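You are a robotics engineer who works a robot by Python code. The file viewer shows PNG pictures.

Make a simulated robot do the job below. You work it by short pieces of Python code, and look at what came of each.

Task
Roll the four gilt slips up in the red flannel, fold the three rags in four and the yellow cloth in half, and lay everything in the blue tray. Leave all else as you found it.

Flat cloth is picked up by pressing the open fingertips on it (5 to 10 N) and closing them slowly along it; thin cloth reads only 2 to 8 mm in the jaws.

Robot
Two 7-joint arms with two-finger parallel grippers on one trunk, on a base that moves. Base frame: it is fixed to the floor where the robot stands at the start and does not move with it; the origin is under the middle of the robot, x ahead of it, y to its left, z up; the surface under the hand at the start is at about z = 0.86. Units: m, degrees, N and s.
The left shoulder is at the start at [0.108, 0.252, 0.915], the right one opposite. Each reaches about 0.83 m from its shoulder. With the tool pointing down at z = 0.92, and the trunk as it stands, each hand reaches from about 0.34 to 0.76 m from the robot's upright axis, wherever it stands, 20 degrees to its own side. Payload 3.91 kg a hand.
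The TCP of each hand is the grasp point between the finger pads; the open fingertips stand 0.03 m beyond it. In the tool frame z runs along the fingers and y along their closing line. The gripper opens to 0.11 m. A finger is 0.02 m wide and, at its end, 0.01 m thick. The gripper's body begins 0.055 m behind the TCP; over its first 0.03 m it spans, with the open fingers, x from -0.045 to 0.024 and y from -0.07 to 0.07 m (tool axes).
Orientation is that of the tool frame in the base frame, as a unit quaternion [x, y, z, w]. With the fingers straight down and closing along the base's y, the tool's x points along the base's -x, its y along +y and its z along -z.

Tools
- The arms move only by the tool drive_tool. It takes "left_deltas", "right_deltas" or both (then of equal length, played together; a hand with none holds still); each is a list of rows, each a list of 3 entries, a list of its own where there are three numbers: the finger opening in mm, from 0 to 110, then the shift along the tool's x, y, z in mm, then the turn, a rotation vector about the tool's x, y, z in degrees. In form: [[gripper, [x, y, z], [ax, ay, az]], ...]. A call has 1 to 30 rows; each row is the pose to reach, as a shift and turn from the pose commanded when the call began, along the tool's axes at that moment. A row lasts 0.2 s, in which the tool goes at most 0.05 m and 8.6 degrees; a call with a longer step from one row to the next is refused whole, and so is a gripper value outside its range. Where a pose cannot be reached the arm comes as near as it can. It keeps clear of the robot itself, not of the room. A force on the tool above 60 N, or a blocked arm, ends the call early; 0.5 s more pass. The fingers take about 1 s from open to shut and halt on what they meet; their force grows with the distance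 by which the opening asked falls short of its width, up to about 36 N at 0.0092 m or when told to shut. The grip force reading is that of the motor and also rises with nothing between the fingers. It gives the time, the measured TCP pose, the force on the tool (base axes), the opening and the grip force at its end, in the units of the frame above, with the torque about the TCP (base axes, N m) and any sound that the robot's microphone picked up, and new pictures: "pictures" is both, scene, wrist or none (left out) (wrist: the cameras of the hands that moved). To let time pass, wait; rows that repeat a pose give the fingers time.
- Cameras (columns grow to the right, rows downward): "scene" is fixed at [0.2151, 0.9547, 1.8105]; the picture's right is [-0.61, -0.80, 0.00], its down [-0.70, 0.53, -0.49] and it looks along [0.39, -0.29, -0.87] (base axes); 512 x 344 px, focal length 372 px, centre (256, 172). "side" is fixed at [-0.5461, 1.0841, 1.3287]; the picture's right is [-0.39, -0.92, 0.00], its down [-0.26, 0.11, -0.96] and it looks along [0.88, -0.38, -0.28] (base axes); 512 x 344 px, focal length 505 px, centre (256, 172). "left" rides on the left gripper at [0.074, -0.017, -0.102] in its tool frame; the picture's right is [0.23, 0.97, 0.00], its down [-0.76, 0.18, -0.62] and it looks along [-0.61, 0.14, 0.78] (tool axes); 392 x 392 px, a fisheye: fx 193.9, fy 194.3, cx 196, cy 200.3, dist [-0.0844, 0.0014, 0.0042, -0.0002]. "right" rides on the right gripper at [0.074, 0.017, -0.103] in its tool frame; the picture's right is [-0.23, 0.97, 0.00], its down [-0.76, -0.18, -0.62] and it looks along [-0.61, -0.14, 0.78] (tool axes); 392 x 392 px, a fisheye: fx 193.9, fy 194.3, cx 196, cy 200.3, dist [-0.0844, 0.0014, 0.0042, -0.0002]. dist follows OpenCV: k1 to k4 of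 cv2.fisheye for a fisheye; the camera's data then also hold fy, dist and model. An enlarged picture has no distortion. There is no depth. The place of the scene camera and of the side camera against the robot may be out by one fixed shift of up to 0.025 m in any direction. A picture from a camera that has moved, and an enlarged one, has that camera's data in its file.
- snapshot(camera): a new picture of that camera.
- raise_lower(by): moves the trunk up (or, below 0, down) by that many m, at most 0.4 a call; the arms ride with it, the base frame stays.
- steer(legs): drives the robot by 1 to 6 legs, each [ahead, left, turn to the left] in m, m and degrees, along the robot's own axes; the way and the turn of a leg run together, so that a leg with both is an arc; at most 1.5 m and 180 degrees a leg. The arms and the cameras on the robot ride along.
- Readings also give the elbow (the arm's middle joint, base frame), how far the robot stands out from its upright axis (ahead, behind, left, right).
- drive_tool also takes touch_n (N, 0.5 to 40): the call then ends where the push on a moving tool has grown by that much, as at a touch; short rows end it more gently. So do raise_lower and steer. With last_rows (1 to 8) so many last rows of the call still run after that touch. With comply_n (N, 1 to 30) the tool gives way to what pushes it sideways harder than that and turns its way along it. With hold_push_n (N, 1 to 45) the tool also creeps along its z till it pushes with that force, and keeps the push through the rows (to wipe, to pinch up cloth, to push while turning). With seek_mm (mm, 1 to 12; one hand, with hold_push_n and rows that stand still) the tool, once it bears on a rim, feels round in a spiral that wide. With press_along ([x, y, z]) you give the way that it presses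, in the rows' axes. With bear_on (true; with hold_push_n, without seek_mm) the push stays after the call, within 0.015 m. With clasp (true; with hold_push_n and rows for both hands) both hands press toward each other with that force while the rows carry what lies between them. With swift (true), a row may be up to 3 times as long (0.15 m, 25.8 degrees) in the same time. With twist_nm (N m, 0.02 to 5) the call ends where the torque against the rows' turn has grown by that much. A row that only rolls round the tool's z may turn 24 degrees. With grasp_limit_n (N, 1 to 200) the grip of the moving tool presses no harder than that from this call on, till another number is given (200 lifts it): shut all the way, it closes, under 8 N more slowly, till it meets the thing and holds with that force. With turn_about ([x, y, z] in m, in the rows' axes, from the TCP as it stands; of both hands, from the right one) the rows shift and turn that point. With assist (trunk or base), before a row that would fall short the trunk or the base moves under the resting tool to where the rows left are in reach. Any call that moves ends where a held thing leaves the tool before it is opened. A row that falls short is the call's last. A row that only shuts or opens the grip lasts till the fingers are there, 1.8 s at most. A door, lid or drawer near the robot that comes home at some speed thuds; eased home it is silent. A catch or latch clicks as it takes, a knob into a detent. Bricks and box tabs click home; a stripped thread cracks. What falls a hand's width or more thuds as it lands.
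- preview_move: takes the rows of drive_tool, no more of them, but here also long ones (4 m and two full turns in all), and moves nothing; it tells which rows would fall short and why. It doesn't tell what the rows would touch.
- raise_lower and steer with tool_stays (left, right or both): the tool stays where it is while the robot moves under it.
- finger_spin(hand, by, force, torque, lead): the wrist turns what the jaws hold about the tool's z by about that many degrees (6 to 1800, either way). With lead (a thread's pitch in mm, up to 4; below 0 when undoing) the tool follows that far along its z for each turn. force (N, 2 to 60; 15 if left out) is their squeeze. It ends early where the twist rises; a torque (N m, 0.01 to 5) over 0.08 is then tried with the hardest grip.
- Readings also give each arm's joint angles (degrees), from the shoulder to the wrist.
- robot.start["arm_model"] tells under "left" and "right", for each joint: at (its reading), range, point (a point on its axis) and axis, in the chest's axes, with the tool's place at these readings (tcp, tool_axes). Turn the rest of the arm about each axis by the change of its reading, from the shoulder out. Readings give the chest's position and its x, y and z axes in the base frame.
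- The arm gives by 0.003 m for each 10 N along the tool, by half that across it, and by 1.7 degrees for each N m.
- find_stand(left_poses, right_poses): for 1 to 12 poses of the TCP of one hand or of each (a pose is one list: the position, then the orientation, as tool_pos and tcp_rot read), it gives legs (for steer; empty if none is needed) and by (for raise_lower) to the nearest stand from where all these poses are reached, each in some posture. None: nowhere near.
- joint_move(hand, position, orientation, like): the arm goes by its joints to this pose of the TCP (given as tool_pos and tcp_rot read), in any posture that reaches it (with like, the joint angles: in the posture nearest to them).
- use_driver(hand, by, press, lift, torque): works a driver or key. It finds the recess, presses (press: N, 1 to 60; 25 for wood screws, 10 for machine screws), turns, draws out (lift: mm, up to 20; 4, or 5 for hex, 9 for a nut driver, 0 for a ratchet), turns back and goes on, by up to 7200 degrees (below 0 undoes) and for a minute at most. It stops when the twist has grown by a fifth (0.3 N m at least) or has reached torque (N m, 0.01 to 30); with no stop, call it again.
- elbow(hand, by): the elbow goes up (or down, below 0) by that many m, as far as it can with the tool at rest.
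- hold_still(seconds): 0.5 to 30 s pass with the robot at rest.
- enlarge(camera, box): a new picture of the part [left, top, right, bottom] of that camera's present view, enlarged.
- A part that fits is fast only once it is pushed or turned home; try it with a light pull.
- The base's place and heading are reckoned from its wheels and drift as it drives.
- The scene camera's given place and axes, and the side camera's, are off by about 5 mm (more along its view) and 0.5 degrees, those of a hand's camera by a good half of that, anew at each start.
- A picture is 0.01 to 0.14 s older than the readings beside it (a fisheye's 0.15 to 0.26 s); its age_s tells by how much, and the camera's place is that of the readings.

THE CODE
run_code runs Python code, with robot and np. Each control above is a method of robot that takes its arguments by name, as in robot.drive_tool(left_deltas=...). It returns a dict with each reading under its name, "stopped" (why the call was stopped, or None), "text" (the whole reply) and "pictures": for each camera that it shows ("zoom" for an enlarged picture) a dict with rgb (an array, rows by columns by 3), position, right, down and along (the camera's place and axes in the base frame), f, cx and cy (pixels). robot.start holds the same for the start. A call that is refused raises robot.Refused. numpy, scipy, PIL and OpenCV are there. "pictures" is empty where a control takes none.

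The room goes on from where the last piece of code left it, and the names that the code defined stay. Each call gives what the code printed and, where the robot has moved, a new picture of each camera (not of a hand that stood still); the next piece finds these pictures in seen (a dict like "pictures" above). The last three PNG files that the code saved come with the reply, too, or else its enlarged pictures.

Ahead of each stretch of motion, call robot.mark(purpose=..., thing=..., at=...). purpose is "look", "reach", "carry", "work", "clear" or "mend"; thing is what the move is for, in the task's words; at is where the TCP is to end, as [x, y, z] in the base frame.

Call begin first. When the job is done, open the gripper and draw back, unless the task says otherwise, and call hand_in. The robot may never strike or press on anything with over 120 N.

Request:
begin()

```text
The code runs in /workdir/runs/start0.
clock: 0.0
left_tool_pos: [0.3864, 0.4379, 1.0068]
left_tcp_rot: [-0.003, 1.0, -0.003, -0.003]
left_contact_force: [0.0, 0.0, 0.0]
left_wrist_torque: [0.0, 0.0, 0.0]
left_gripper_width: 0.1099
left_grip_force: 0.1
left_joint angles: [52.3, 130.3, 7.7, 104.8, 134.5, -97.9, 16.7]
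left_elbow: [0.0919, 0.503, 1.135]
right_tool_pos: [0.497, 0.01, 1.0808]
right_tcp_rot: [-0.003, 1.0, -0.001, 0.0]
right_contact_force: [0.0, 0.0, 0.0]
right_wrist_torque: [0.0, 0.0, 0.0]
right_gripper_width: 0.1099
right_grip_force: 0.0
right_joint angles: [169.3, 1.1, -83.2, 58.0, -58.3, 115.0, -113.9]
right_elbow: [0.365, -0.229, 1.127]
trunk travel left (down, up): [-0.176, 0.338]
robot x, y, heading: [-0.0014, 0.0019, 0.2]
stands out: [0.55, 0.32, 0.58, 0.31]
chest position: [0.0929, 0.0001, 0.9278]
chest axes: [[0.7618, 0.0, -0.6478], [0.0, 1.0, 0.0], [0.6478, 0.0, 0.7618]]
at 0 s; pictures: scene, right, left, side
```

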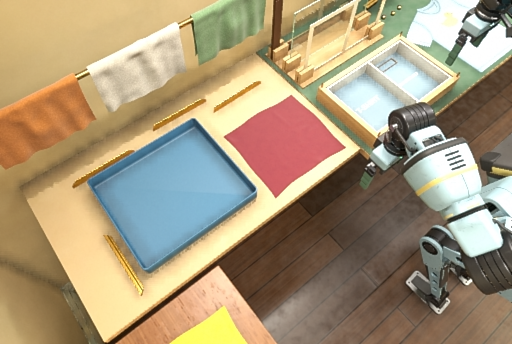

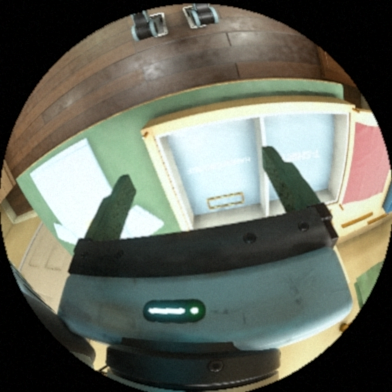

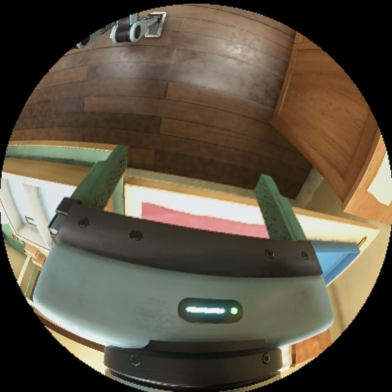

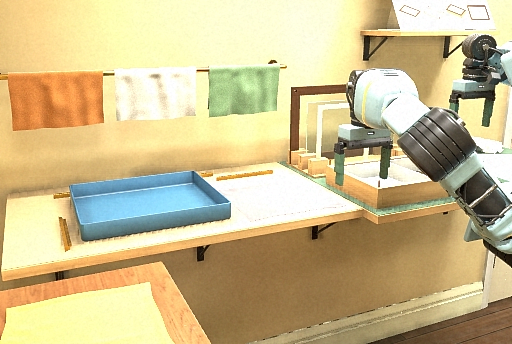

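```python
import pprint
s=robot.start
for k,v in s.items():
    if k not in('pictures','text'): print(k, v)
for c,p in s['pictures'].items():
    print(c,{k:(v if k!='rgb' else v.shape) for k,v in p.items()})
from PIL import Image
def save(p,name,scale=1):
    im=Image.fromarray(p['rgb'] if isinstance(p,dict) else p)
    if scale!=1: im=im.resize((int(im.width*scale),int(im.height*scale)),Image.LANCZOS)
    im.save(name)
z=robot.enlarge(camera='scene',box=[0,0,256,172]); print(z['text']); print({k:(v if k!='rgb' else v.shape) for k,v in z['pictures']['zoom'].items()})
save(s['pictures']['scene'],'a.png',3)
save(s['pictures']['side'],'b.png',3)
save(z['pictures']['zoom'],'c.png',1)
```

```text
stopped None
clock 0.0
left_tool_pos [0.3864, 0.4379, 1.0068]
left_tcp_rot [-0.003, 1.0, -0.003, -0.003]
left_contact_force [0.0, 0.0, 0.0]
left_wrist_torque [0.0, 0.0, 0.0]
left_gripper_width 0.1099
left_grip_force 0.1
left_joint angles [52.3, 130.3, 7.7, 104.8, 134.5, -97.9, 16.7]
left_elbow [0.0919, 0.503, 1.135]
right_tool_pos [0.497, 0.01, 1.0808]
right_tcp_rot [-0.003, 1.0, -0.001, 0.0]
right_contact_force [0.0, 0.0, 0.0]
right_wrist_torque [0.0, 0.0, 0.0]
right_gripper_width 0.1099
right_grip_force 0.0
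right_joint angles [169.3, 1.1, -83.2, 58.0, -58.3, 115.0, -113.9]
right_elbow [0.365, -0.229, 1.127]
trunk travel left (down, up) [-0.176, 0.338]
robot x, y, heading [-0.0014, 0.0019, 0.2]
stands out [0.55, 0.32, 0.58, 0.31]
chest position [0.0929, 0.0001, 0.9278]
chest axes [[0.7618, 0.0, -0.6478], [0.0, 1.0, 0.0], [0.6478, 0.0, 0.7618]]
arm_model {'left': {'at': [52.34, 130.32, 7.74, 104.76, 134.51, -97.89, 16.73], 'range': [[-66.0, 170.0], [-23.0, 147.0], [-147.0, 147.0], [2.0, 144.0], [-164.0, 164.0], [-115.0, 115.0], [-172.0, 172.0]], 'point': [[0.02, 0.182, 0.0], [0.02, 0.252, 0.0], [-0.0311, 0.3281, 0.0395], [-0.1347, 0.5031, 0.157], [-0.0829, 0.4972, 0.2456], [0.0502, 0.439, 0.3956], [0.0856, 0.4387, 0.3536]], 'axis': [[0.0, -1.0, 0.0], [0.611, 0.0, 0.7916], [0.5122, -0.7624, -0.3954], [0.6804, 0.6412, -0.355], [-0.6374, 0.2785, -0.7185], [-0.2189, -0.9594, -0.1778], [-0.6443, 0.0053, 0.7647]], 'slides': [False, False, False, False, False, False, False], 'tcp': [0.1726, 0.438, 0.2503], 'tool_axes': [[-0.7647, -0.0062, -0.6443], [-0.0013, 1.0, -0.0081], [0.6443, -0.0053, -0.7647]]}, 'right': {'at': [169.28, 1.14, -83.2, 58.0, -58.28, 115.0, -113.91], 'range': [[-66.0, 170.0], [-23.0, 147.0], [-147.0, 147.0], [2.0, 144.0], [-164.0, 164.0], [-115.0, 115.0], [-172.0, 172.0]], 'point': [[0.02, -0.182, 0.0], [0.02, -0.252, 0.0], [0.0386, -0.254, 0.0981], [0.0785, -0.2289, 0.3282], [0.0853, -0.1634, 0.4071], [0.086, 0.0102, 0.5232], [0.1216, 0.0102, 0.4813]], 'axis': [[0.0, -1.0, 0.0], [0.9825, 0.0, -0.186], [0.186, -0.0199, 0.9824], [-0.9761, -0.1183, 0.1824], [0.0031, 0.8313, 0.5558], [-0.6982, 0.3997, -0.594], [0.6475, -0.0013, -0.762]], 'slides': [False, False, False, False, False, False, False], 'tcp': [0.209, 0.01, 0.3785], 'tool_axes': [[-0.762, -0.0062, -0.6475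], [-0.0039, 1.0, -0.005], [0.6475, -0.0013, -0.762]]}}
scene {'position': array([0.2151, 0.9547, 1.8105]), 'right': array([-0.6066, -0.795 ,  0.    ]), 'down': array([-0.6951,  0.5304, -0.4853]), 'along': array([ 0.3858, -0.2944, -0.8744]), 'f': 371.5, 'cx': 256.0, 'cy': 172.0, 'age_s': 0.093, 'rgb': (344, 512, 3)}
right {'position': array([0.424 , 0.027 , 1.1835]), 'right': array([ 0.2229,  0.9748, -0.0018]), 'down': array([ 0.7629, -0.1733,  0.6229]), 'along': array([ 0.6069, -0.1402, -0.7823]), 'f': 193.9, 'cx': 196.0, 'cy': 200.3, 'fy': 194.3, 'dist': array([-0.0844,  0.0014,  0.0042, -0.0002]), 'model': 'fisheye', 'age_s': 0.24, 'rgb': (392, 392, 3)}
left {'position': array([0.314 , 0.4206, 1.1102]), 'right': array([-0.2316,  0.9728, -0.004 ]), 'down': array([0.7638, 0.1845, 0.6185]), 'along': array([ 0.6025,  0.1402, -0.7857]), 'f': 193.9, 'cx': 196.0, 'cy': 200.3, 'fy': 194.3, 'dist': array([-0.0844,  0.0014,  0.0042, -0.0002]), 'model': 'fisheye', 'age_s': 0.198, 'rgb': (392, 392, 3)}
side {'position': array([-0.5461,  1.0841,  1.3287]), 'right': array([-0.3937, -0.9193,  0.    ]), 'down': array([-0.2583,  0.1106, -0.9597]), 'along': array([ 0.8822, -0.3778, -0.281 ]), 'f': 505.1, 'cx': 256.0, 'cy': 172.0, 'age_s': 0.091, 'rgb': (344, 512, 3)}
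2.00 times; it has an f, cx and cy of its own
{'position': array([0.2151, 0.9547, 1.8105]), 'right': array([-0.6066, -0.795 ,  0.    ]), 'down': array([-0.6951,  0.5304, -0.4853]), 'along': array([ 0.3858, -0.2944, -0.8744]), 'f': 742.9, 'cx': 512.0, 'cy': 344.0, 'age_s': 0.093, 'rgb': (344, 512, 3)}
at 0 s; pictures: a.png, b.png, c.png
```

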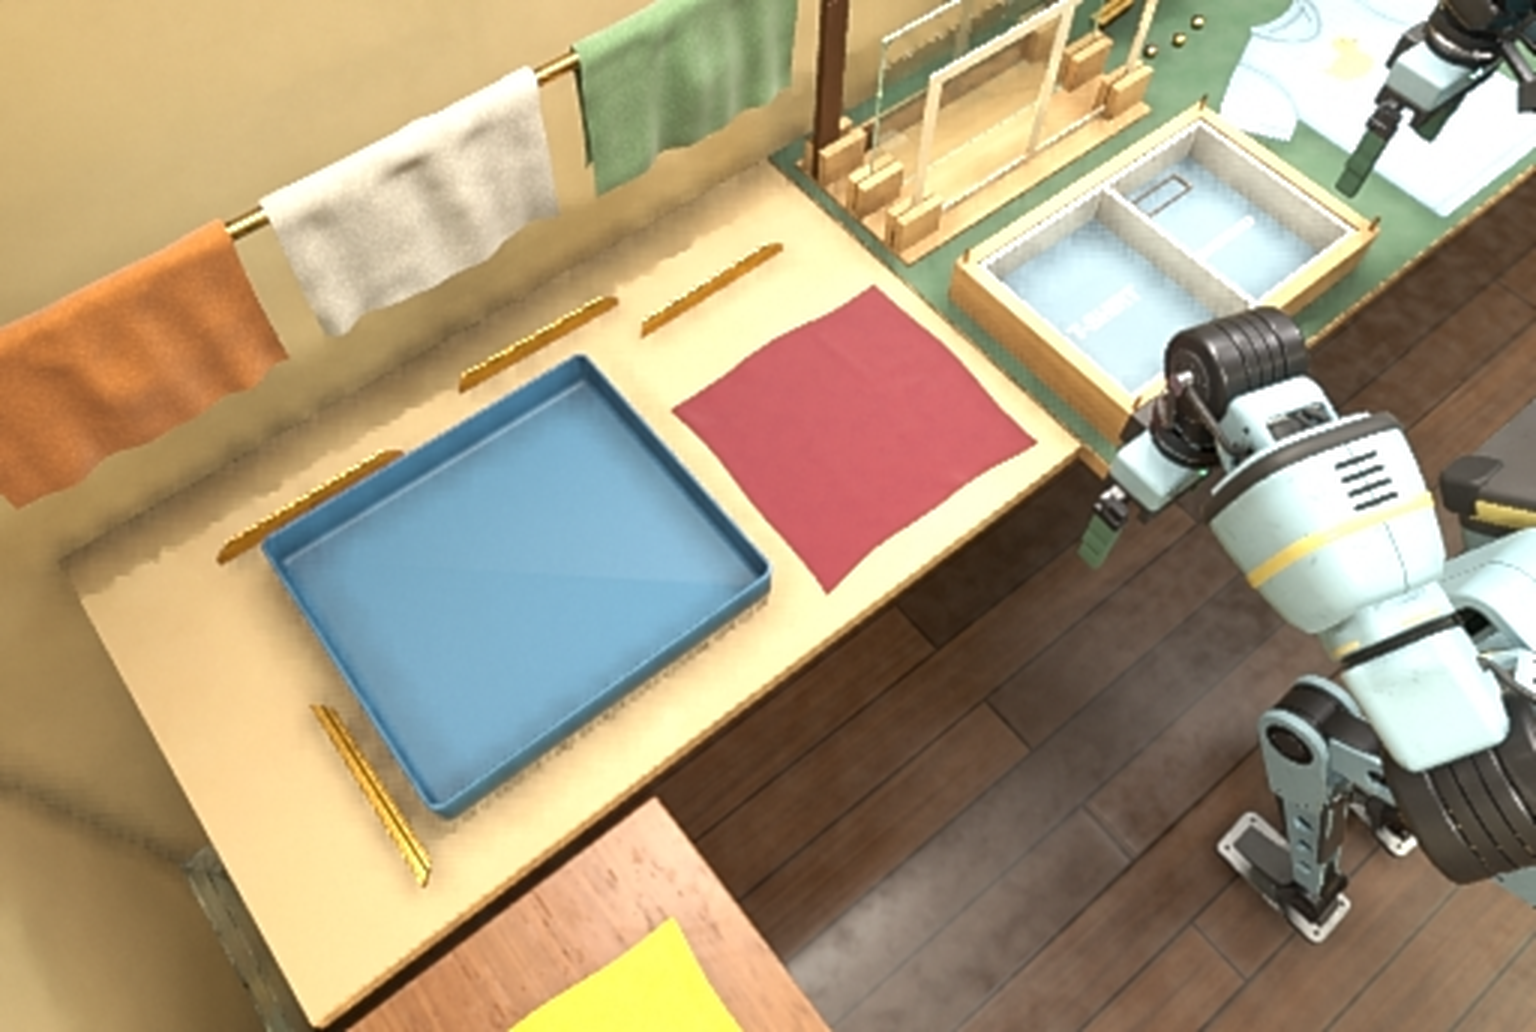

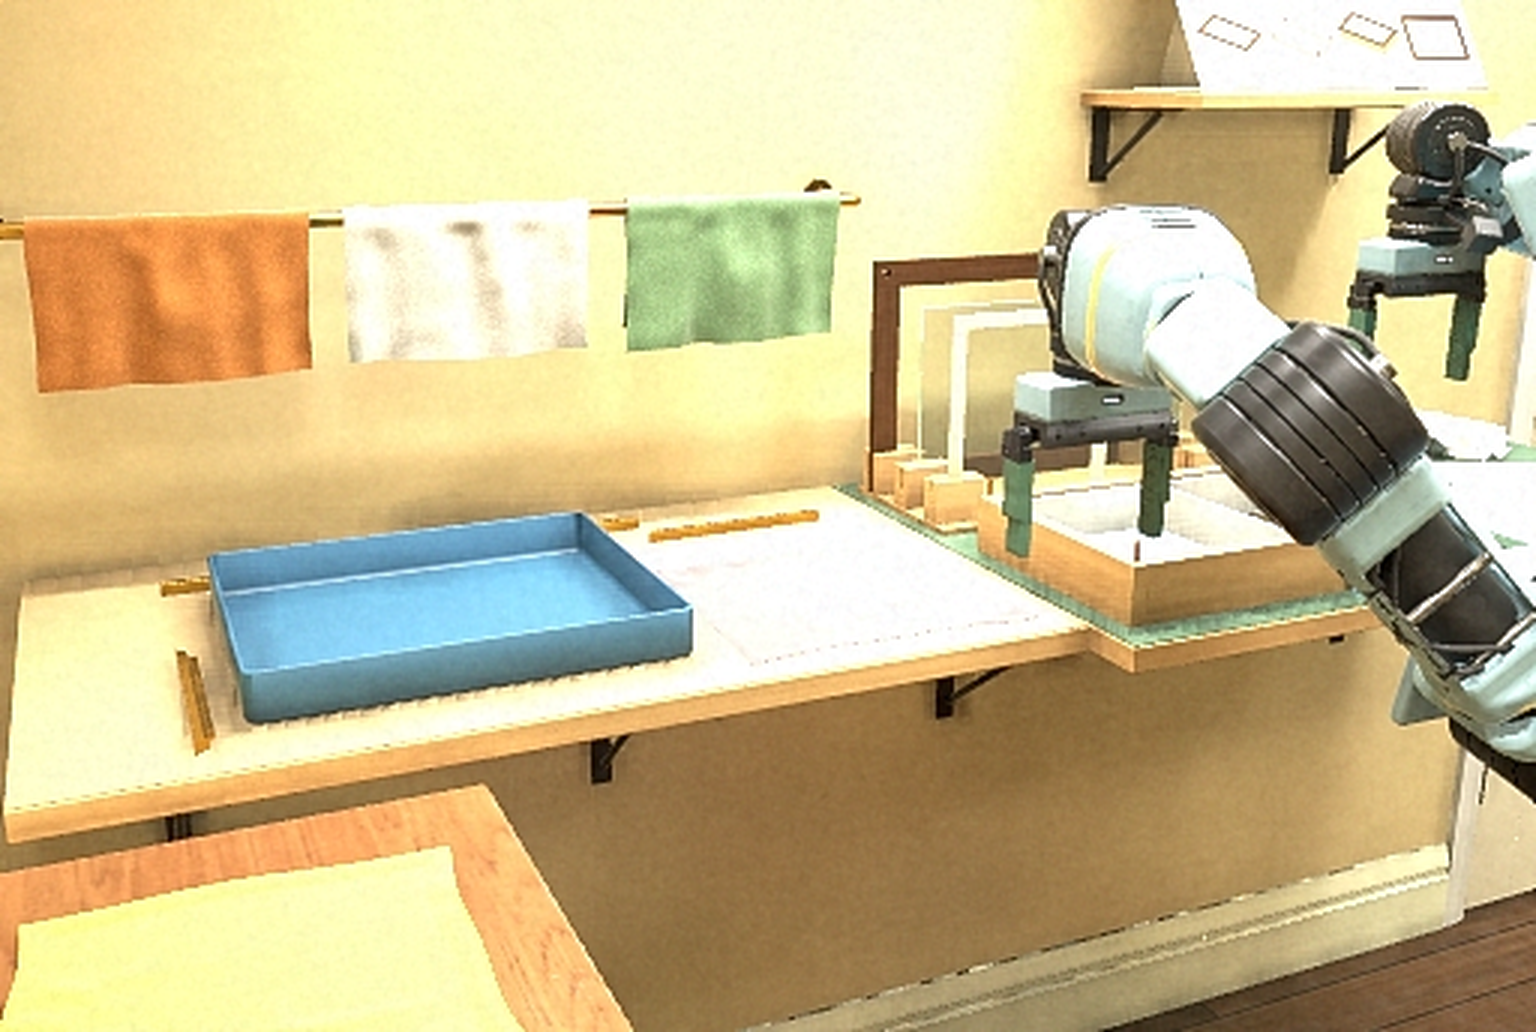

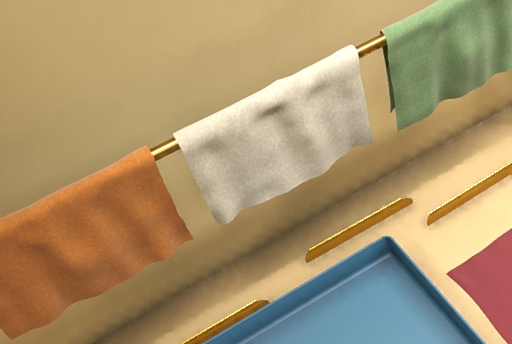

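```python
import cv2
from scipy.spatial.transform import Rotation as Rot
np.set_printoptions(precision=4,suppress=True,linewidth=160)
def ray(p,u,v):
    if p.get('model')=='fisheye':
        K=np.array([[p['f'],0,p['cx']],[0,p['fy'],p['cy']],[0,0,1.]])
        x=(u-p['cx'])/p['f']; y=(v-p['cy'])/p['fy']; td=np.hypot(x,y); k=p['dist']; t=td
        for _ in range(30):
            f=t*(1+k[0]*t**2+k[1]*t**4+k[2]*t**6+k[3]*t**8)-td
            df=1+3*k[0]*t**2+5*k[1]*t**4+7*k[2]*t**6+9*k[3]*t**8
            t-=f/df
        s_=np.sin(t)/max(td,1e-9)
        d=p['right']*x*s_+p['down']*y*s_+p['along']*np.cos(t)
    else:
        d=p['right']*(u-p['cx'])/p['f']+p['down']*(v-p['cy'])/p.get('fy',p['f'])+p['along']
    return np.array(p['position']),d/np.linalg.norm(d)
def onz(p,u,v,z):
    o,d=ray(p,u,v); return o+d*(z-o[2])/d[2]
def onx(p,u,v,x):
    o,d=ray(p,u,v); return o+d*(x-o[0])/d[0]
def tri(*obs):
    A=np.zeros((3,3));b=np.zeros(3);rs=[]
    for p,u,v in obs:
        o,d=ray(p,u,v);M=np.eye(3)-np.outer(d,d);A+=M;b+=M@o;rs.append((o,M))
    X=np.linalg.solve(A,b)
    return X,[round(float(np.linalg.norm(M@(X-o))),4) for o,M in rs]
def proj(p,X):
    X=np.atleast_2d(np.array(X,float))-p['position']
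    x=X@p['right'];y=X@p['down'];z=X@p['along']
    if p.get('model')=='fisheye':
        r=np.hypot(x,y);t=np.arctan2(r,z);k=p['dist']
        td=t*(1+k[0]*t**2+k[1]*t**4+k[2]*t**6+k[3]*t**8)
        return np.stack([p['cx']+p['f']*td*x/np.maximum(r,1e-9),p['cy']+p['fy']*td*y/np.maximum(r,1e-9)],1)
    return np.stack([p['cx']+p['f']*x/z,p['cy']+p.get('fy',p['f'])*y/z],1)
SC=s['pictures']['scene'];SD=s['pictures']['side']
def t3(a,b): return tri((SC,a[0]/3,a[1]/3),(SD,b[0]/3,b[1]/3))
pts={'tray FL':((436,806),(243,673)),'tray FR':((768,574),(690,607)),'tray BR':((581,356),(581,514)),'tray BL':((263,545),(208,555)),
'bench FL':((315,1025),(5,815)),'bench BR':((770,160),(835,487)),'table corner':((655,798),(486,786)),'yellow c':((672,920),(451,846)),
'orange R top':((222,220),(308,214)),'orange R bot':((289,357),(312,368)),'orange L bot':((17,507),(40,392)),'white L top':((263,203),(343,208)),'white R top':((532,66),(588,202)),'white L bot':((338,336),(352,362)),'white R bot':((560,212),(588,346)),
'green L top':((574,44),(626,199)),'green L bot':((598,195),(628,351)),'flannel FL':((829,594),(752,664)),'flannel FR':((1037,441),(1030,620)),
'slip1 a':((642,333),(651,541)),'slip1 b':((782,246),(818,515)),'slip4 a':((427,885),(200,752)),'slip4 b':((313,707),(179,652)),'slip3 a':((220,560),(162,593)),'slip2 b':((617,300),(638,523))}
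for k,(a,b) in pts.items(): print(k,*t3(a,b))
for nm,box in {'a':[190,60,370,200],'b':[20,130,200,310]}.items():
    z=robot.enlarge(camera='scene',box=box); save(z['pictures']['zoom'],nm+'.png',2)
z=robot.enlarge(camera='side',box=[0,220,256,344]); save(z['pictures']['zoom'],'c.png',2)
```

```text
tray FL [0.5653 1.0291 0.9022] [0.0014, 0.0014]
tray FR [0.5667 0.6819 0.9036] [0.0039, 0.0039]
tray BR [0.8787 0.683  0.9005] [0.0035, 0.0035]
tray BL [0.8714 1.0356 0.9044] [0.0004, 0.0004]
bench FL [0.4895 1.1913 0.8554] [0.0004, 0.0004]
bench BR [1.0208 0.3315 0.8547] [0.0047, 0.0047]
table corner [0.4855 0.8737 0.8161] [0.0017, 0.0017]
yellow c [0.3894 0.9205 0.8243] [0.0026, 0.0026]
orange R top [0.921  0.9167 1.2038] [0.0008, 0.0008]
orange R bot [0.9065 0.927  1.0637] [0.0014, 0.0014]
orange L bot [0.9046 1.1579 1.0601] [0.0011, 0.0011]
white L top [0.9126 0.8861 1.2088] [0.0008, 0.0008]
white R top [0.9237 0.6497 1.2056] [0.0016, 0.0016]
white L bot [0.8984 0.8881 1.0679] [0.0018, 0.0018]
white R bot [0.9059 0.6606 1.0658] [0.0023, 0.0023]
green L top [0.9237 0.61   1.2073] [0.0013, 0.0013]
green L bot [0.911  0.6176 1.0567] [0.0027, 0.0027]
flannel FL [0.5332 0.638  0.8589] [0.0016, 0.0016]
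flannel FR [0.5397 0.3627 0.8558] [0.0, 0.0]
slip1 a [0.8968 0.6023 0.857 ] [0.0025, 0.0025]
slip1 b [0.8997 0.4087 0.8619] [0.0033, 0.0033]
slip4 a [0.5278 1.0678 0.8617] [0.001, 0.001]
slip4 b [0.7203 1.0723 0.8696] [0.0014, 0.0014]
slip3 a [0.9133 1.0786 0.86  ] [0.001, 0.001]
slip2 b [0.9467 0.6002 0.8627] [0.0029, 0.0029]
at 0 s; pictures: a.png, b.png, c.png
```

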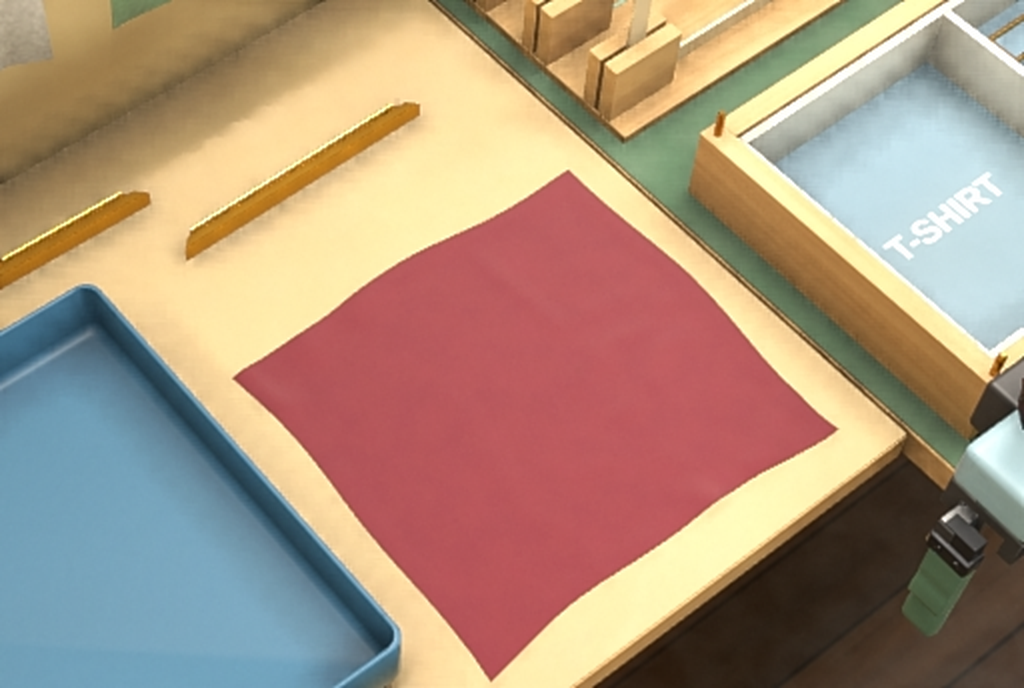

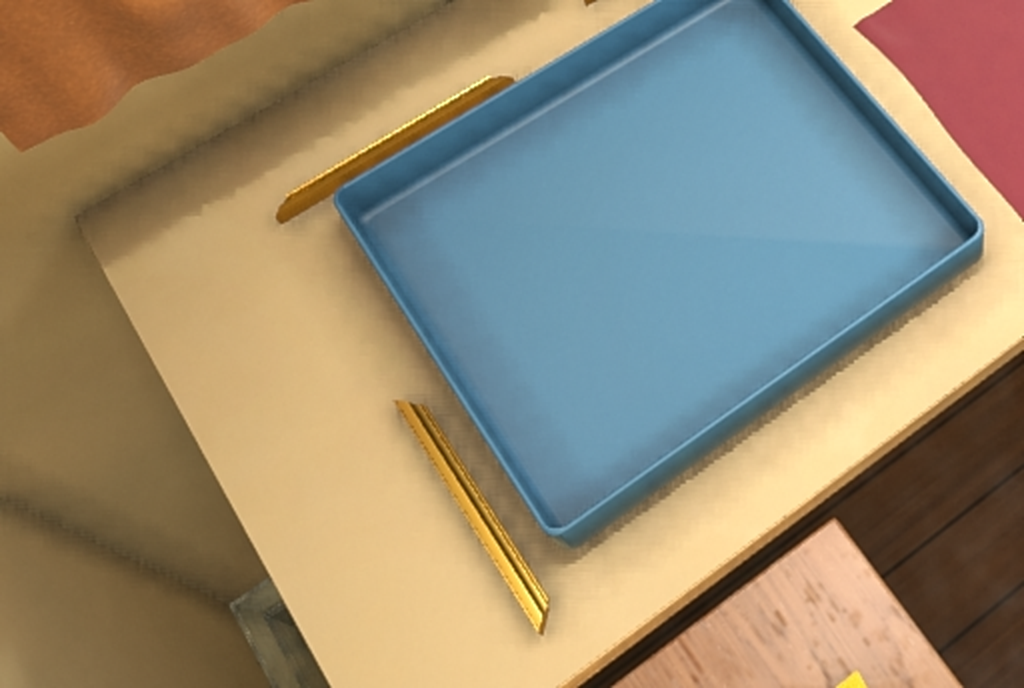

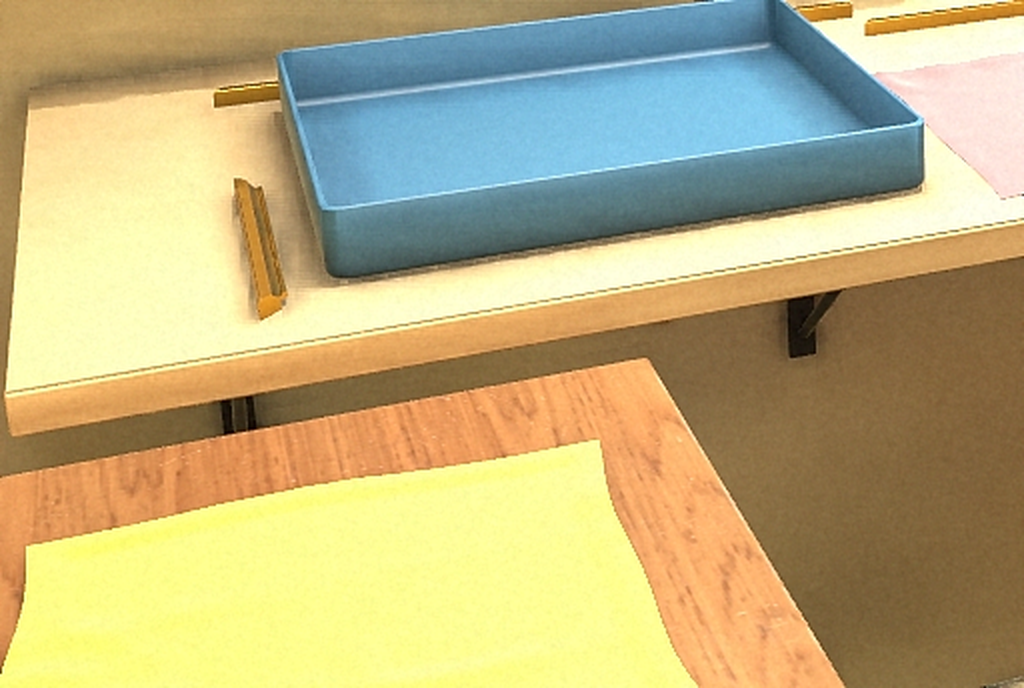

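```python
def zoom(cam,box): return robot.enlarge(camera=cam,box=[int(round(b)) for b in box])['pictures']['zoom']
def ortho(pics,z,xr,yr,res=0.001,grid=0.05,name=None):
    # up = +x, right = -y
    if isinstance(pics,dict): pics=[pics]
    xs=np.arange(xr[1],xr[0],-res);ys=np.arange(yr[1],yr[0],-res)
    X,Y=np.meshgrid(xs,ys,indexing='ij');P=np.stack([X.ravel(),Y.ravel(),np.full(X.size,z)],1)
    out=np.zeros(X.shape+(3,),np.uint8)
    for p in pics:
        uv=proj(p,P).reshape(X.shape+(2,)).astype(np.float32)-0.5
        h,w=p['rgb'].shape[:2]
        ok=(uv[...,0]>=0)&(uv[...,0]<=w-1)&(uv[...,1]>=0)&(uv[...,1]<=h-1)
        if p.get('model')!='fisheye': ok&=(((P-p['position'])@p['along'])>0).reshape(X.shape)
        im=cv2.remap(np.ascontiguousarray(p['rgb']),uv[...,0],uv[...,1],cv2.INTER_CUBIC)
        out[ok]=im[ok]
    raw=out.copy()
    if grid:
        ov=out.copy()
        for gx in np.arange(np.ceil(xr[0]/grid)*grid,xr[1],grid):
            r=int(round((xr[1]-gx)/res));cv2.line(ov,(0,r),(out.shape[1],r),(0,0,0),1)
        for gy in np.arange(np.ceil(yr[0]/grid)*grid,yr[1],grid):
            c=int(round((yr[1]-gy)/res));cv2.line(ov,(c,0),(c,out.shape[0]),(0,0,0),1)
        out=cv2.addWeighted(ov,0.3,out,0.7,0)
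        for gx in np.arange(np.ceil(xr[0]/grid)*grid,xr[1],grid):
            r=int(round((xr[1]-gx)/res));cv2.putText(out,'%.2f'%gx,(2,r-2),0,0.42,(0,0,255),1,cv2.LINE_AA)
        for gy in np.arange(np.ceil(yr[0]/grid)*grid,yr[1],grid):
            c=int(round((yr[1]-gy)/res));cv2.putText(out,'%.2f'%gy,(c+2,12),0,0.42,(0,0,255),1,cv2.LINE_AA)
    if name: Image.fromarray(out).save(name)
    return raw
def tiles(cam,n=3):
    L=[]
    for i in range(n):
        for j in range(n):
            w=512/n;h=344/n
            L.append(zoom(cam,[max(0,i*w-2),max(0,j*h-2),min(512,(i+1)*w+2),min(344,(j+1)*h+2)]))
    return L
T0=tiles('scene',3); S0=tiles('side',3)
ortho(T0,0.857,(0.3,1.08),(0.1,1.25),name='a.png')
ortho(S0,0.82,(0.0,0.55),(0.8,1.3),name='b.png')
zs=[zoom('scene',[95,225,170,300]),zoom('side',[40,205,110,260]),zoom('scene',[170,0,250,70]),zoom('side',[190,55,290,125])]
ims=[cv2.resize(z['rgb'],(int(z['rgb'].shape[1]*500/z['rgb'].shape[0]),500)) for z in zs]
def mosaic(ims,name,cols=2):
    H=max(i.shape[0] for i in ims);W=max(i.shape[1] for i in ims);rows=(len(ims)+cols-1)//cols
    M=np.zeros((rows*H,cols*W,3),np.uint8)
    for k,i in enumerate(ims): M[(k//cols)*H:(k//cols)*H+i.shape[0],(k%cols)*W:(k%cols)*W+i.shape[1]]=i
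    Image.fromarray(M).save(name)
mosaic(ims,'c.png')
print([z['rgb'].shape for z in zs])
print('feet',onz(SC,1220/3,845/3,0.01),onz(SC,1313/3,938/3,0.01),onz(SC,1400/3,853/3,0.01))
print('right bench corner',t3((1108,462),(1135,648)))
print('green back flap',t3((588,167),(625,327)))
```

```text
[(344, 512, 3), (344, 512, 3), (344, 512, 3), (344, 512, 3)]
feet [0.0994 0.1404 0.01  ] [-0.081  0.134  0.01 ] [-0.0818 -0.0765  0.01  ]
right bench corner (array([0.4804, 0.3011, 0.8371]), [0.0092, 0.0092])
green back flap (array([0.925 , 0.6156, 1.079 ]), [0.0027, 0.0027])
at 0 s; pictures: a.png, b.png, c.png
```

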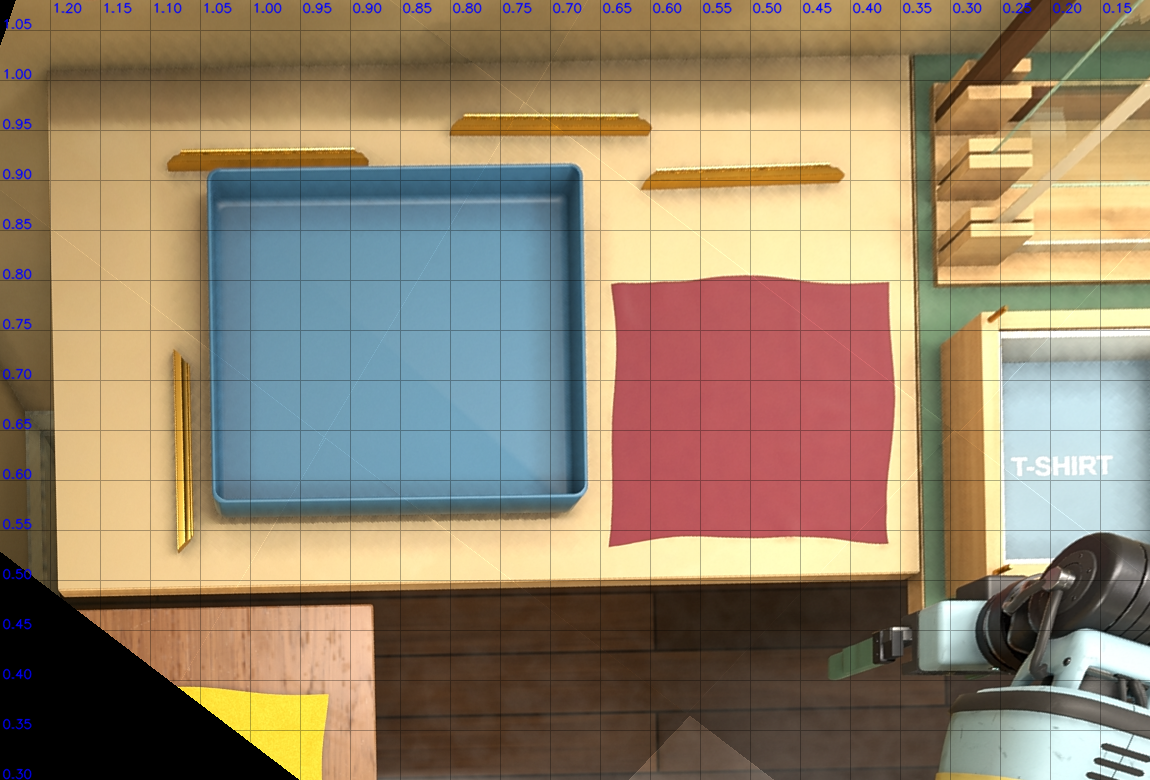

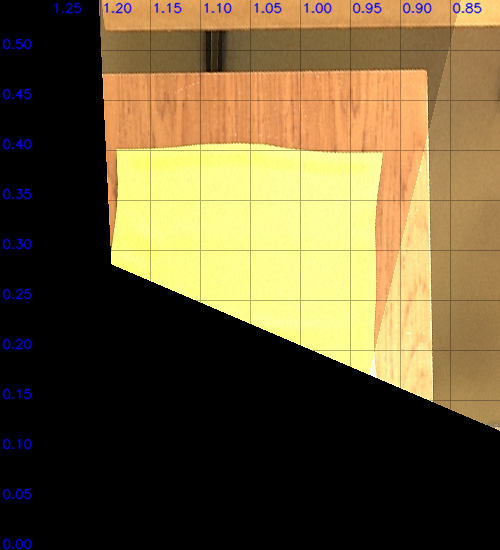

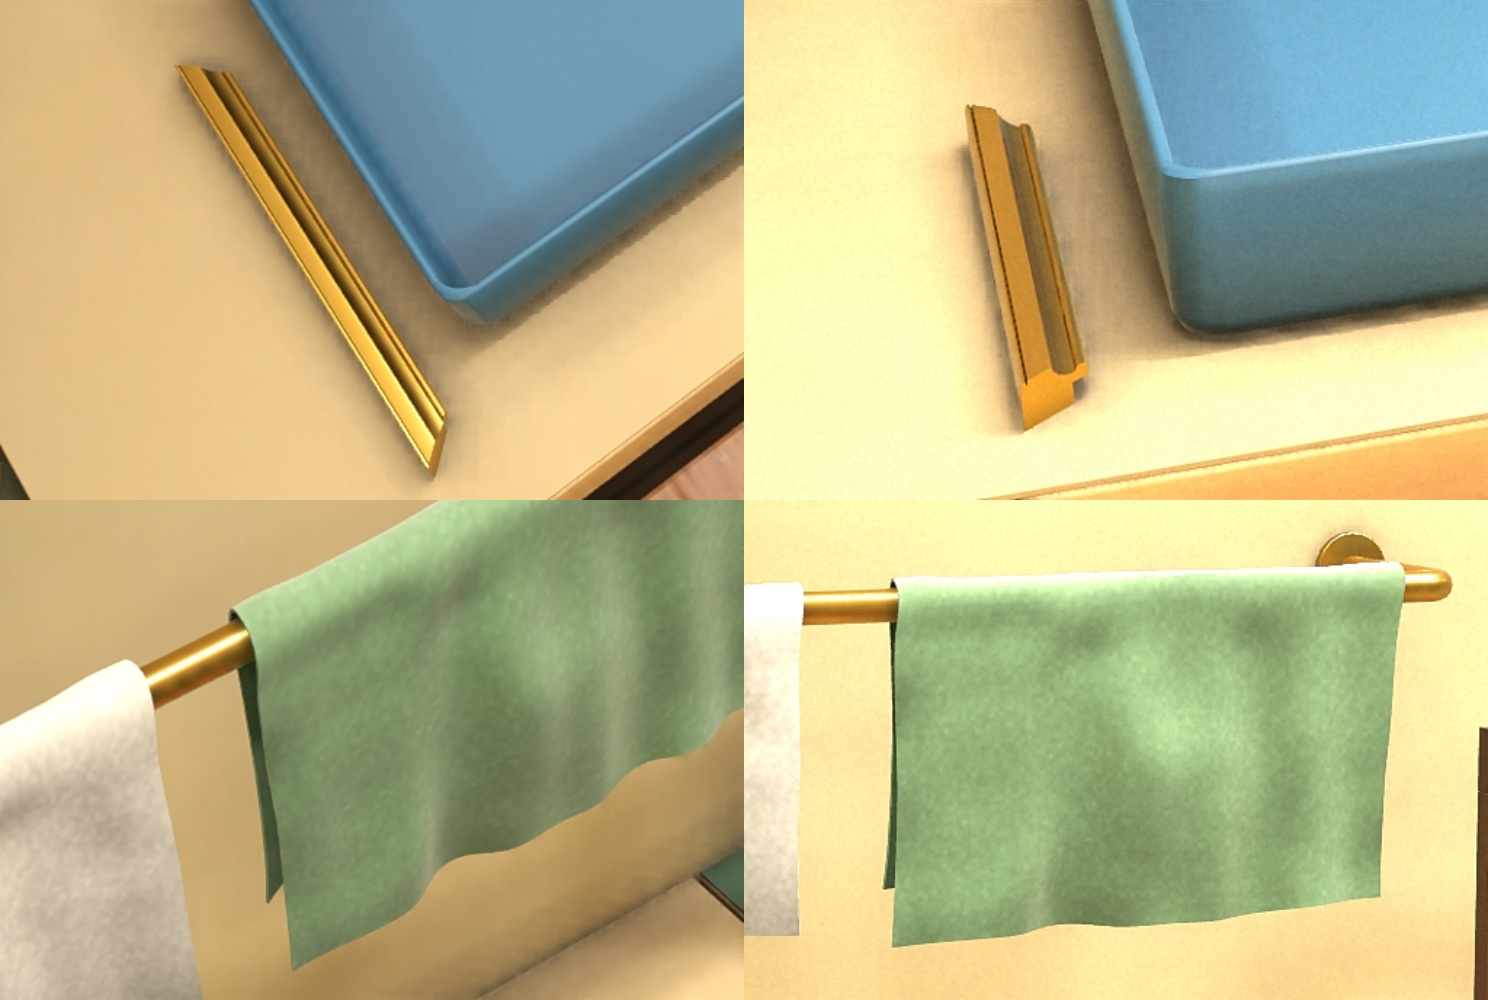

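```python
zs=[zoom('scene',[50,45,140,130]),zoom('side',[85,60,175,135]),zoom('scene',[0,90,86,175]),zoom('side',[0,62,90,137])]
ims=[cv2.resize(z['rgb'],(768,516)) for z in zs]
mosaic(ims,'c.png')
qd=[0,1,0,0]
def Rdown(yaw): # yaw about base z from the standard down pose
    return Rot.from_euler('z',yaw,degrees=True)*Rot.from_quat(qd)
r=robot.find_stand(left_poses=[[0.915,0.98,0.89,*Rdown(90).as_quat()],[0.63,1.07,0.89,*Rdown(0).as_quat()],[0.95,0.70,0.89,*Rdown(90).as_quat()],[0.6,0.5,0.89,*Rdown(90).as_quat()]])
print(r)
r=robot.preview_move(left_deltas=[[110,[-200,0,50],[0,0,0]],[110,[-300,0,50],[0,0,-90]]]);print(r)
```

```text
{'stopped': None, 'text': 'legs: [[0.375, 0.525, 0.0]]\nby: 0.2', 'legs': [[0.375, 0.525, 0.0]], 'by': 0.2, 'pictures': {}}
{'stopped': None, 'text': 'left hand would fall short: row 2 (row 2: joint 2, 6 at its end (1 is at the shoulder); short by 0.023 m and 19.0 degrees; the last pose is in reach with the trunk moved by 0.1 m; with assist the robot looks for a place from which the rows are in reach)', 'left hand would fall short': 'row 2 (row 2: joint 2, 6 at its end (1 is at the shoulder); short by 0.023 m and 19.0 degrees; the last pose is in reach with the trunk moved by 0.1 m; with assist the robot looks for a place from which the rows are in reach)', 'pictures': {}}
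at 0 s; pictures: scene, side, c.png
```

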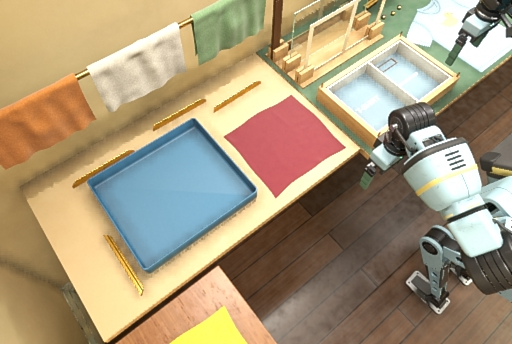

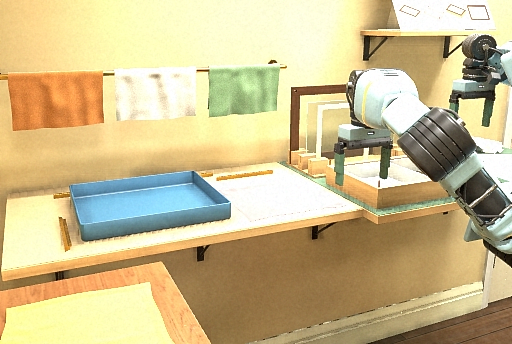

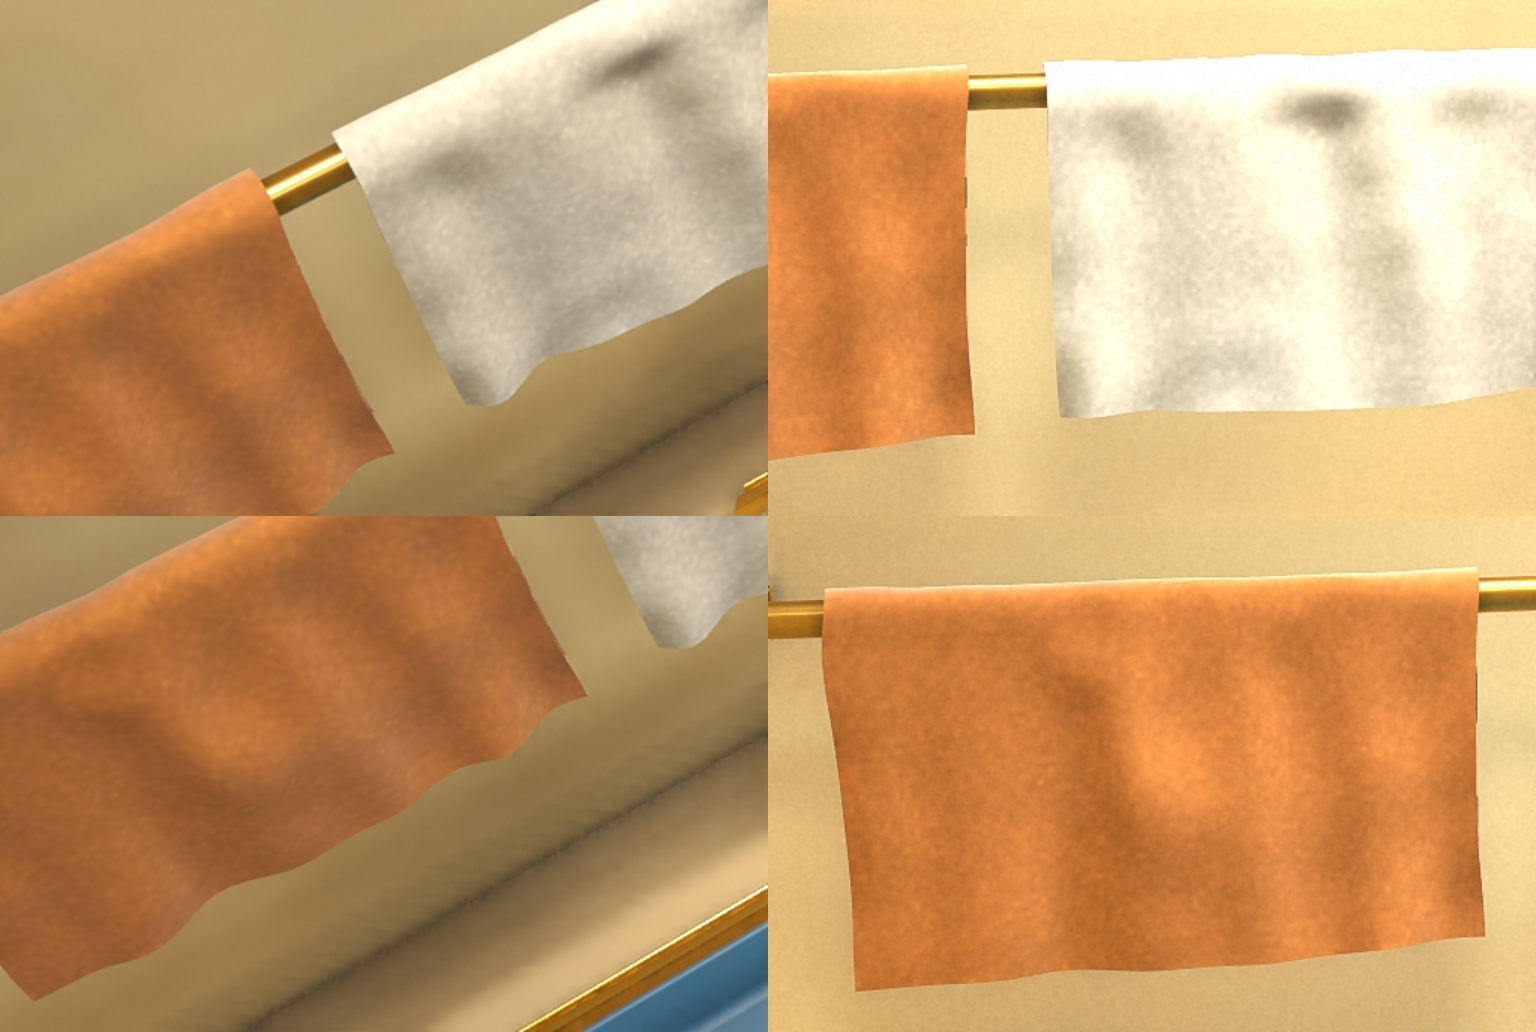

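```python
AM=s['arm_model']
for h in AM:
    for k in ('at','range','point','axis','tcp','tool_axes'): AM[h][k]=np.array(AM[h][k],float)
    AM[h]['axis']/=np.linalg.norm(AM[h]['axis'],axis=1)[:,None]
def rv(a,t):
    x,y,z=a;c=np.cos(t);s_=np.sin(t);C=1-c
    return np.array([[c+x*x*C,x*y*C-z*s_,x*z*C+y*s_],[y*x*C+z*s_,c+y*y*C,y*z*C-x*s_],[z*x*C-y*s_,z*y*C+x*s_,c+z*z*C]])
def fk(h,q,chest):
    m=AM[h];R=chest[1].copy();t=chest[0].copy();P=[];A=[]
    dq=np.radians(np.array(q)-m['at'])
    for i in range(7):
        p=R@m['point'][i]+t;a=R@m['axis'][i];P.append(p);A.append(a)
        Ri=rv(a,dq[i]);R=Ri@R;t=Ri@(t-p)+p
    return R@m['tcp']+t,R@m['tool_axes'].T,np.array(P),np.array(A)
def chest_of(r): return np.array(r['chest position']),np.array(r['chest axes']).T
for h in AM:
    p,R,P,A=fk(h,s[h+'_joint angles'],chest_of(s));print(h,p,Rot.from_matrix(R).as_quat());print(P)
    p,R,P,A=fk(h,np.zeros(7),(np.zeros(3),np.eye(3)));print('zero',p,R);print(np.hstack([P,A]))
zs=[zoom('side',[320,50,470,200]),zoom('side',[420,20,512,135]),zoom('scene',[345,90,470,200]),zoom('scene',[425,0,512,75])]
ims=[cv2.resize(z['rgb'],(768,516)) for z in zs]
def mark(im,z,Pts,sc,col=(255,0,0)):
    for uv in proj(z,Pts)*sc: cv2.circle(im,(int(uv[0]),int(uv[1])),3,col,-1)
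for im,z in zip(ims,zs):
    for h in AM:
        p,R,P,A=fk(h,s[h+'_joint angles'],chest_of(s))
        mark(im,z,P,1.5);mark(im,z,[p+R@[0,sy*0.06,dz] for sy in(-1,1) for dz in (0.03,0,-0.055)],1.5,(255,0,255))
mosaic(ims,'a.png')
za=zoom('scene',[110,260,160,300]);zb=zoom('side',[45,225,90,258])
mosaic([cv2.resize(z['rgb'],(768,516)) for z in (za,zb)],'b.png')
```

```text
left [0.3865 0.4382 1.0061] [-0.0028  1.     -0.0027 -0.0032]
[[0.1081 0.1821 0.9148]
 [0.1081 0.2521 0.9148]
 [0.0948 0.3282 0.978 ]
 [0.0922 0.5033 1.1346]
 [0.1891 0.4974 1.1684]
 [0.3877 0.4392 1.1961]
 [0.3873 0.4389 1.1412]]
zero [ 0.0199  0.2519 -0.8299] [[-1.      0.     -0.0001]
 [ 0.      1.     -0.0001]
 [ 0.0001 -0.0002 -1.    ]]
[[ 0.02    0.182   0.      0.     -1.      0.    ]
 [ 0.02    0.252   0.      1.      0.     -0.0001]
 [ 0.02    0.252  -0.0998  0.     -0.      1.    ]
 [ 0.05    0.252  -0.3328  0.     -1.     -0.    ]
 [ 0.02    0.252  -0.4311  0.0001  0.      1.    ]
 [ 0.0199  0.2519 -0.6399 -0.0001 -1.      0.0001]
 [ 0.0199  0.2519 -0.6948  0.0001  0.0001  1.    ]]
right [0.4972 0.0104 1.0808] [-0.0032  1.     -0.0009  0.0001]
[[ 0.1081 -0.1819  0.9148]
 [ 0.1081 -0.2519  0.9148]
 [ 0.1858 -0.2538  0.9776]
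 [ 0.3652 -0.2286  1.1271]
 [ 0.4215 -0.163   1.1827]
 [ 0.4971  0.0107  1.2707]
 [ 0.4971  0.0106  1.2157]]
zero [ 0.0199 -0.2521 -0.8299] [[-1.     -0.0001 -0.0001]
 [-0.      1.     -0.0001]
 [ 0.0001 -0.0001 -1.    ]]
[[ 0.02   -0.182   0.      0.     -1.      0.    ]
 [ 0.02   -0.252   0.     -1.      0.     -0.    ]
 [ 0.02   -0.252  -0.0999 -0.     -0.     -1.    ]
 [ 0.0499 -0.2521 -0.3328  0.0001 -1.      0.    ]
 [ 0.02   -0.2521 -0.4311 -0.0001 -0.     -1.    ]
 [ 0.02   -0.252  -0.64   -0.     -1.      0.0001]
 [ 0.0199 -0.2521 -0.695  -0.0001 -0.0001 -1.    ]]
at 0 s; pictures: a.png, b.png
```

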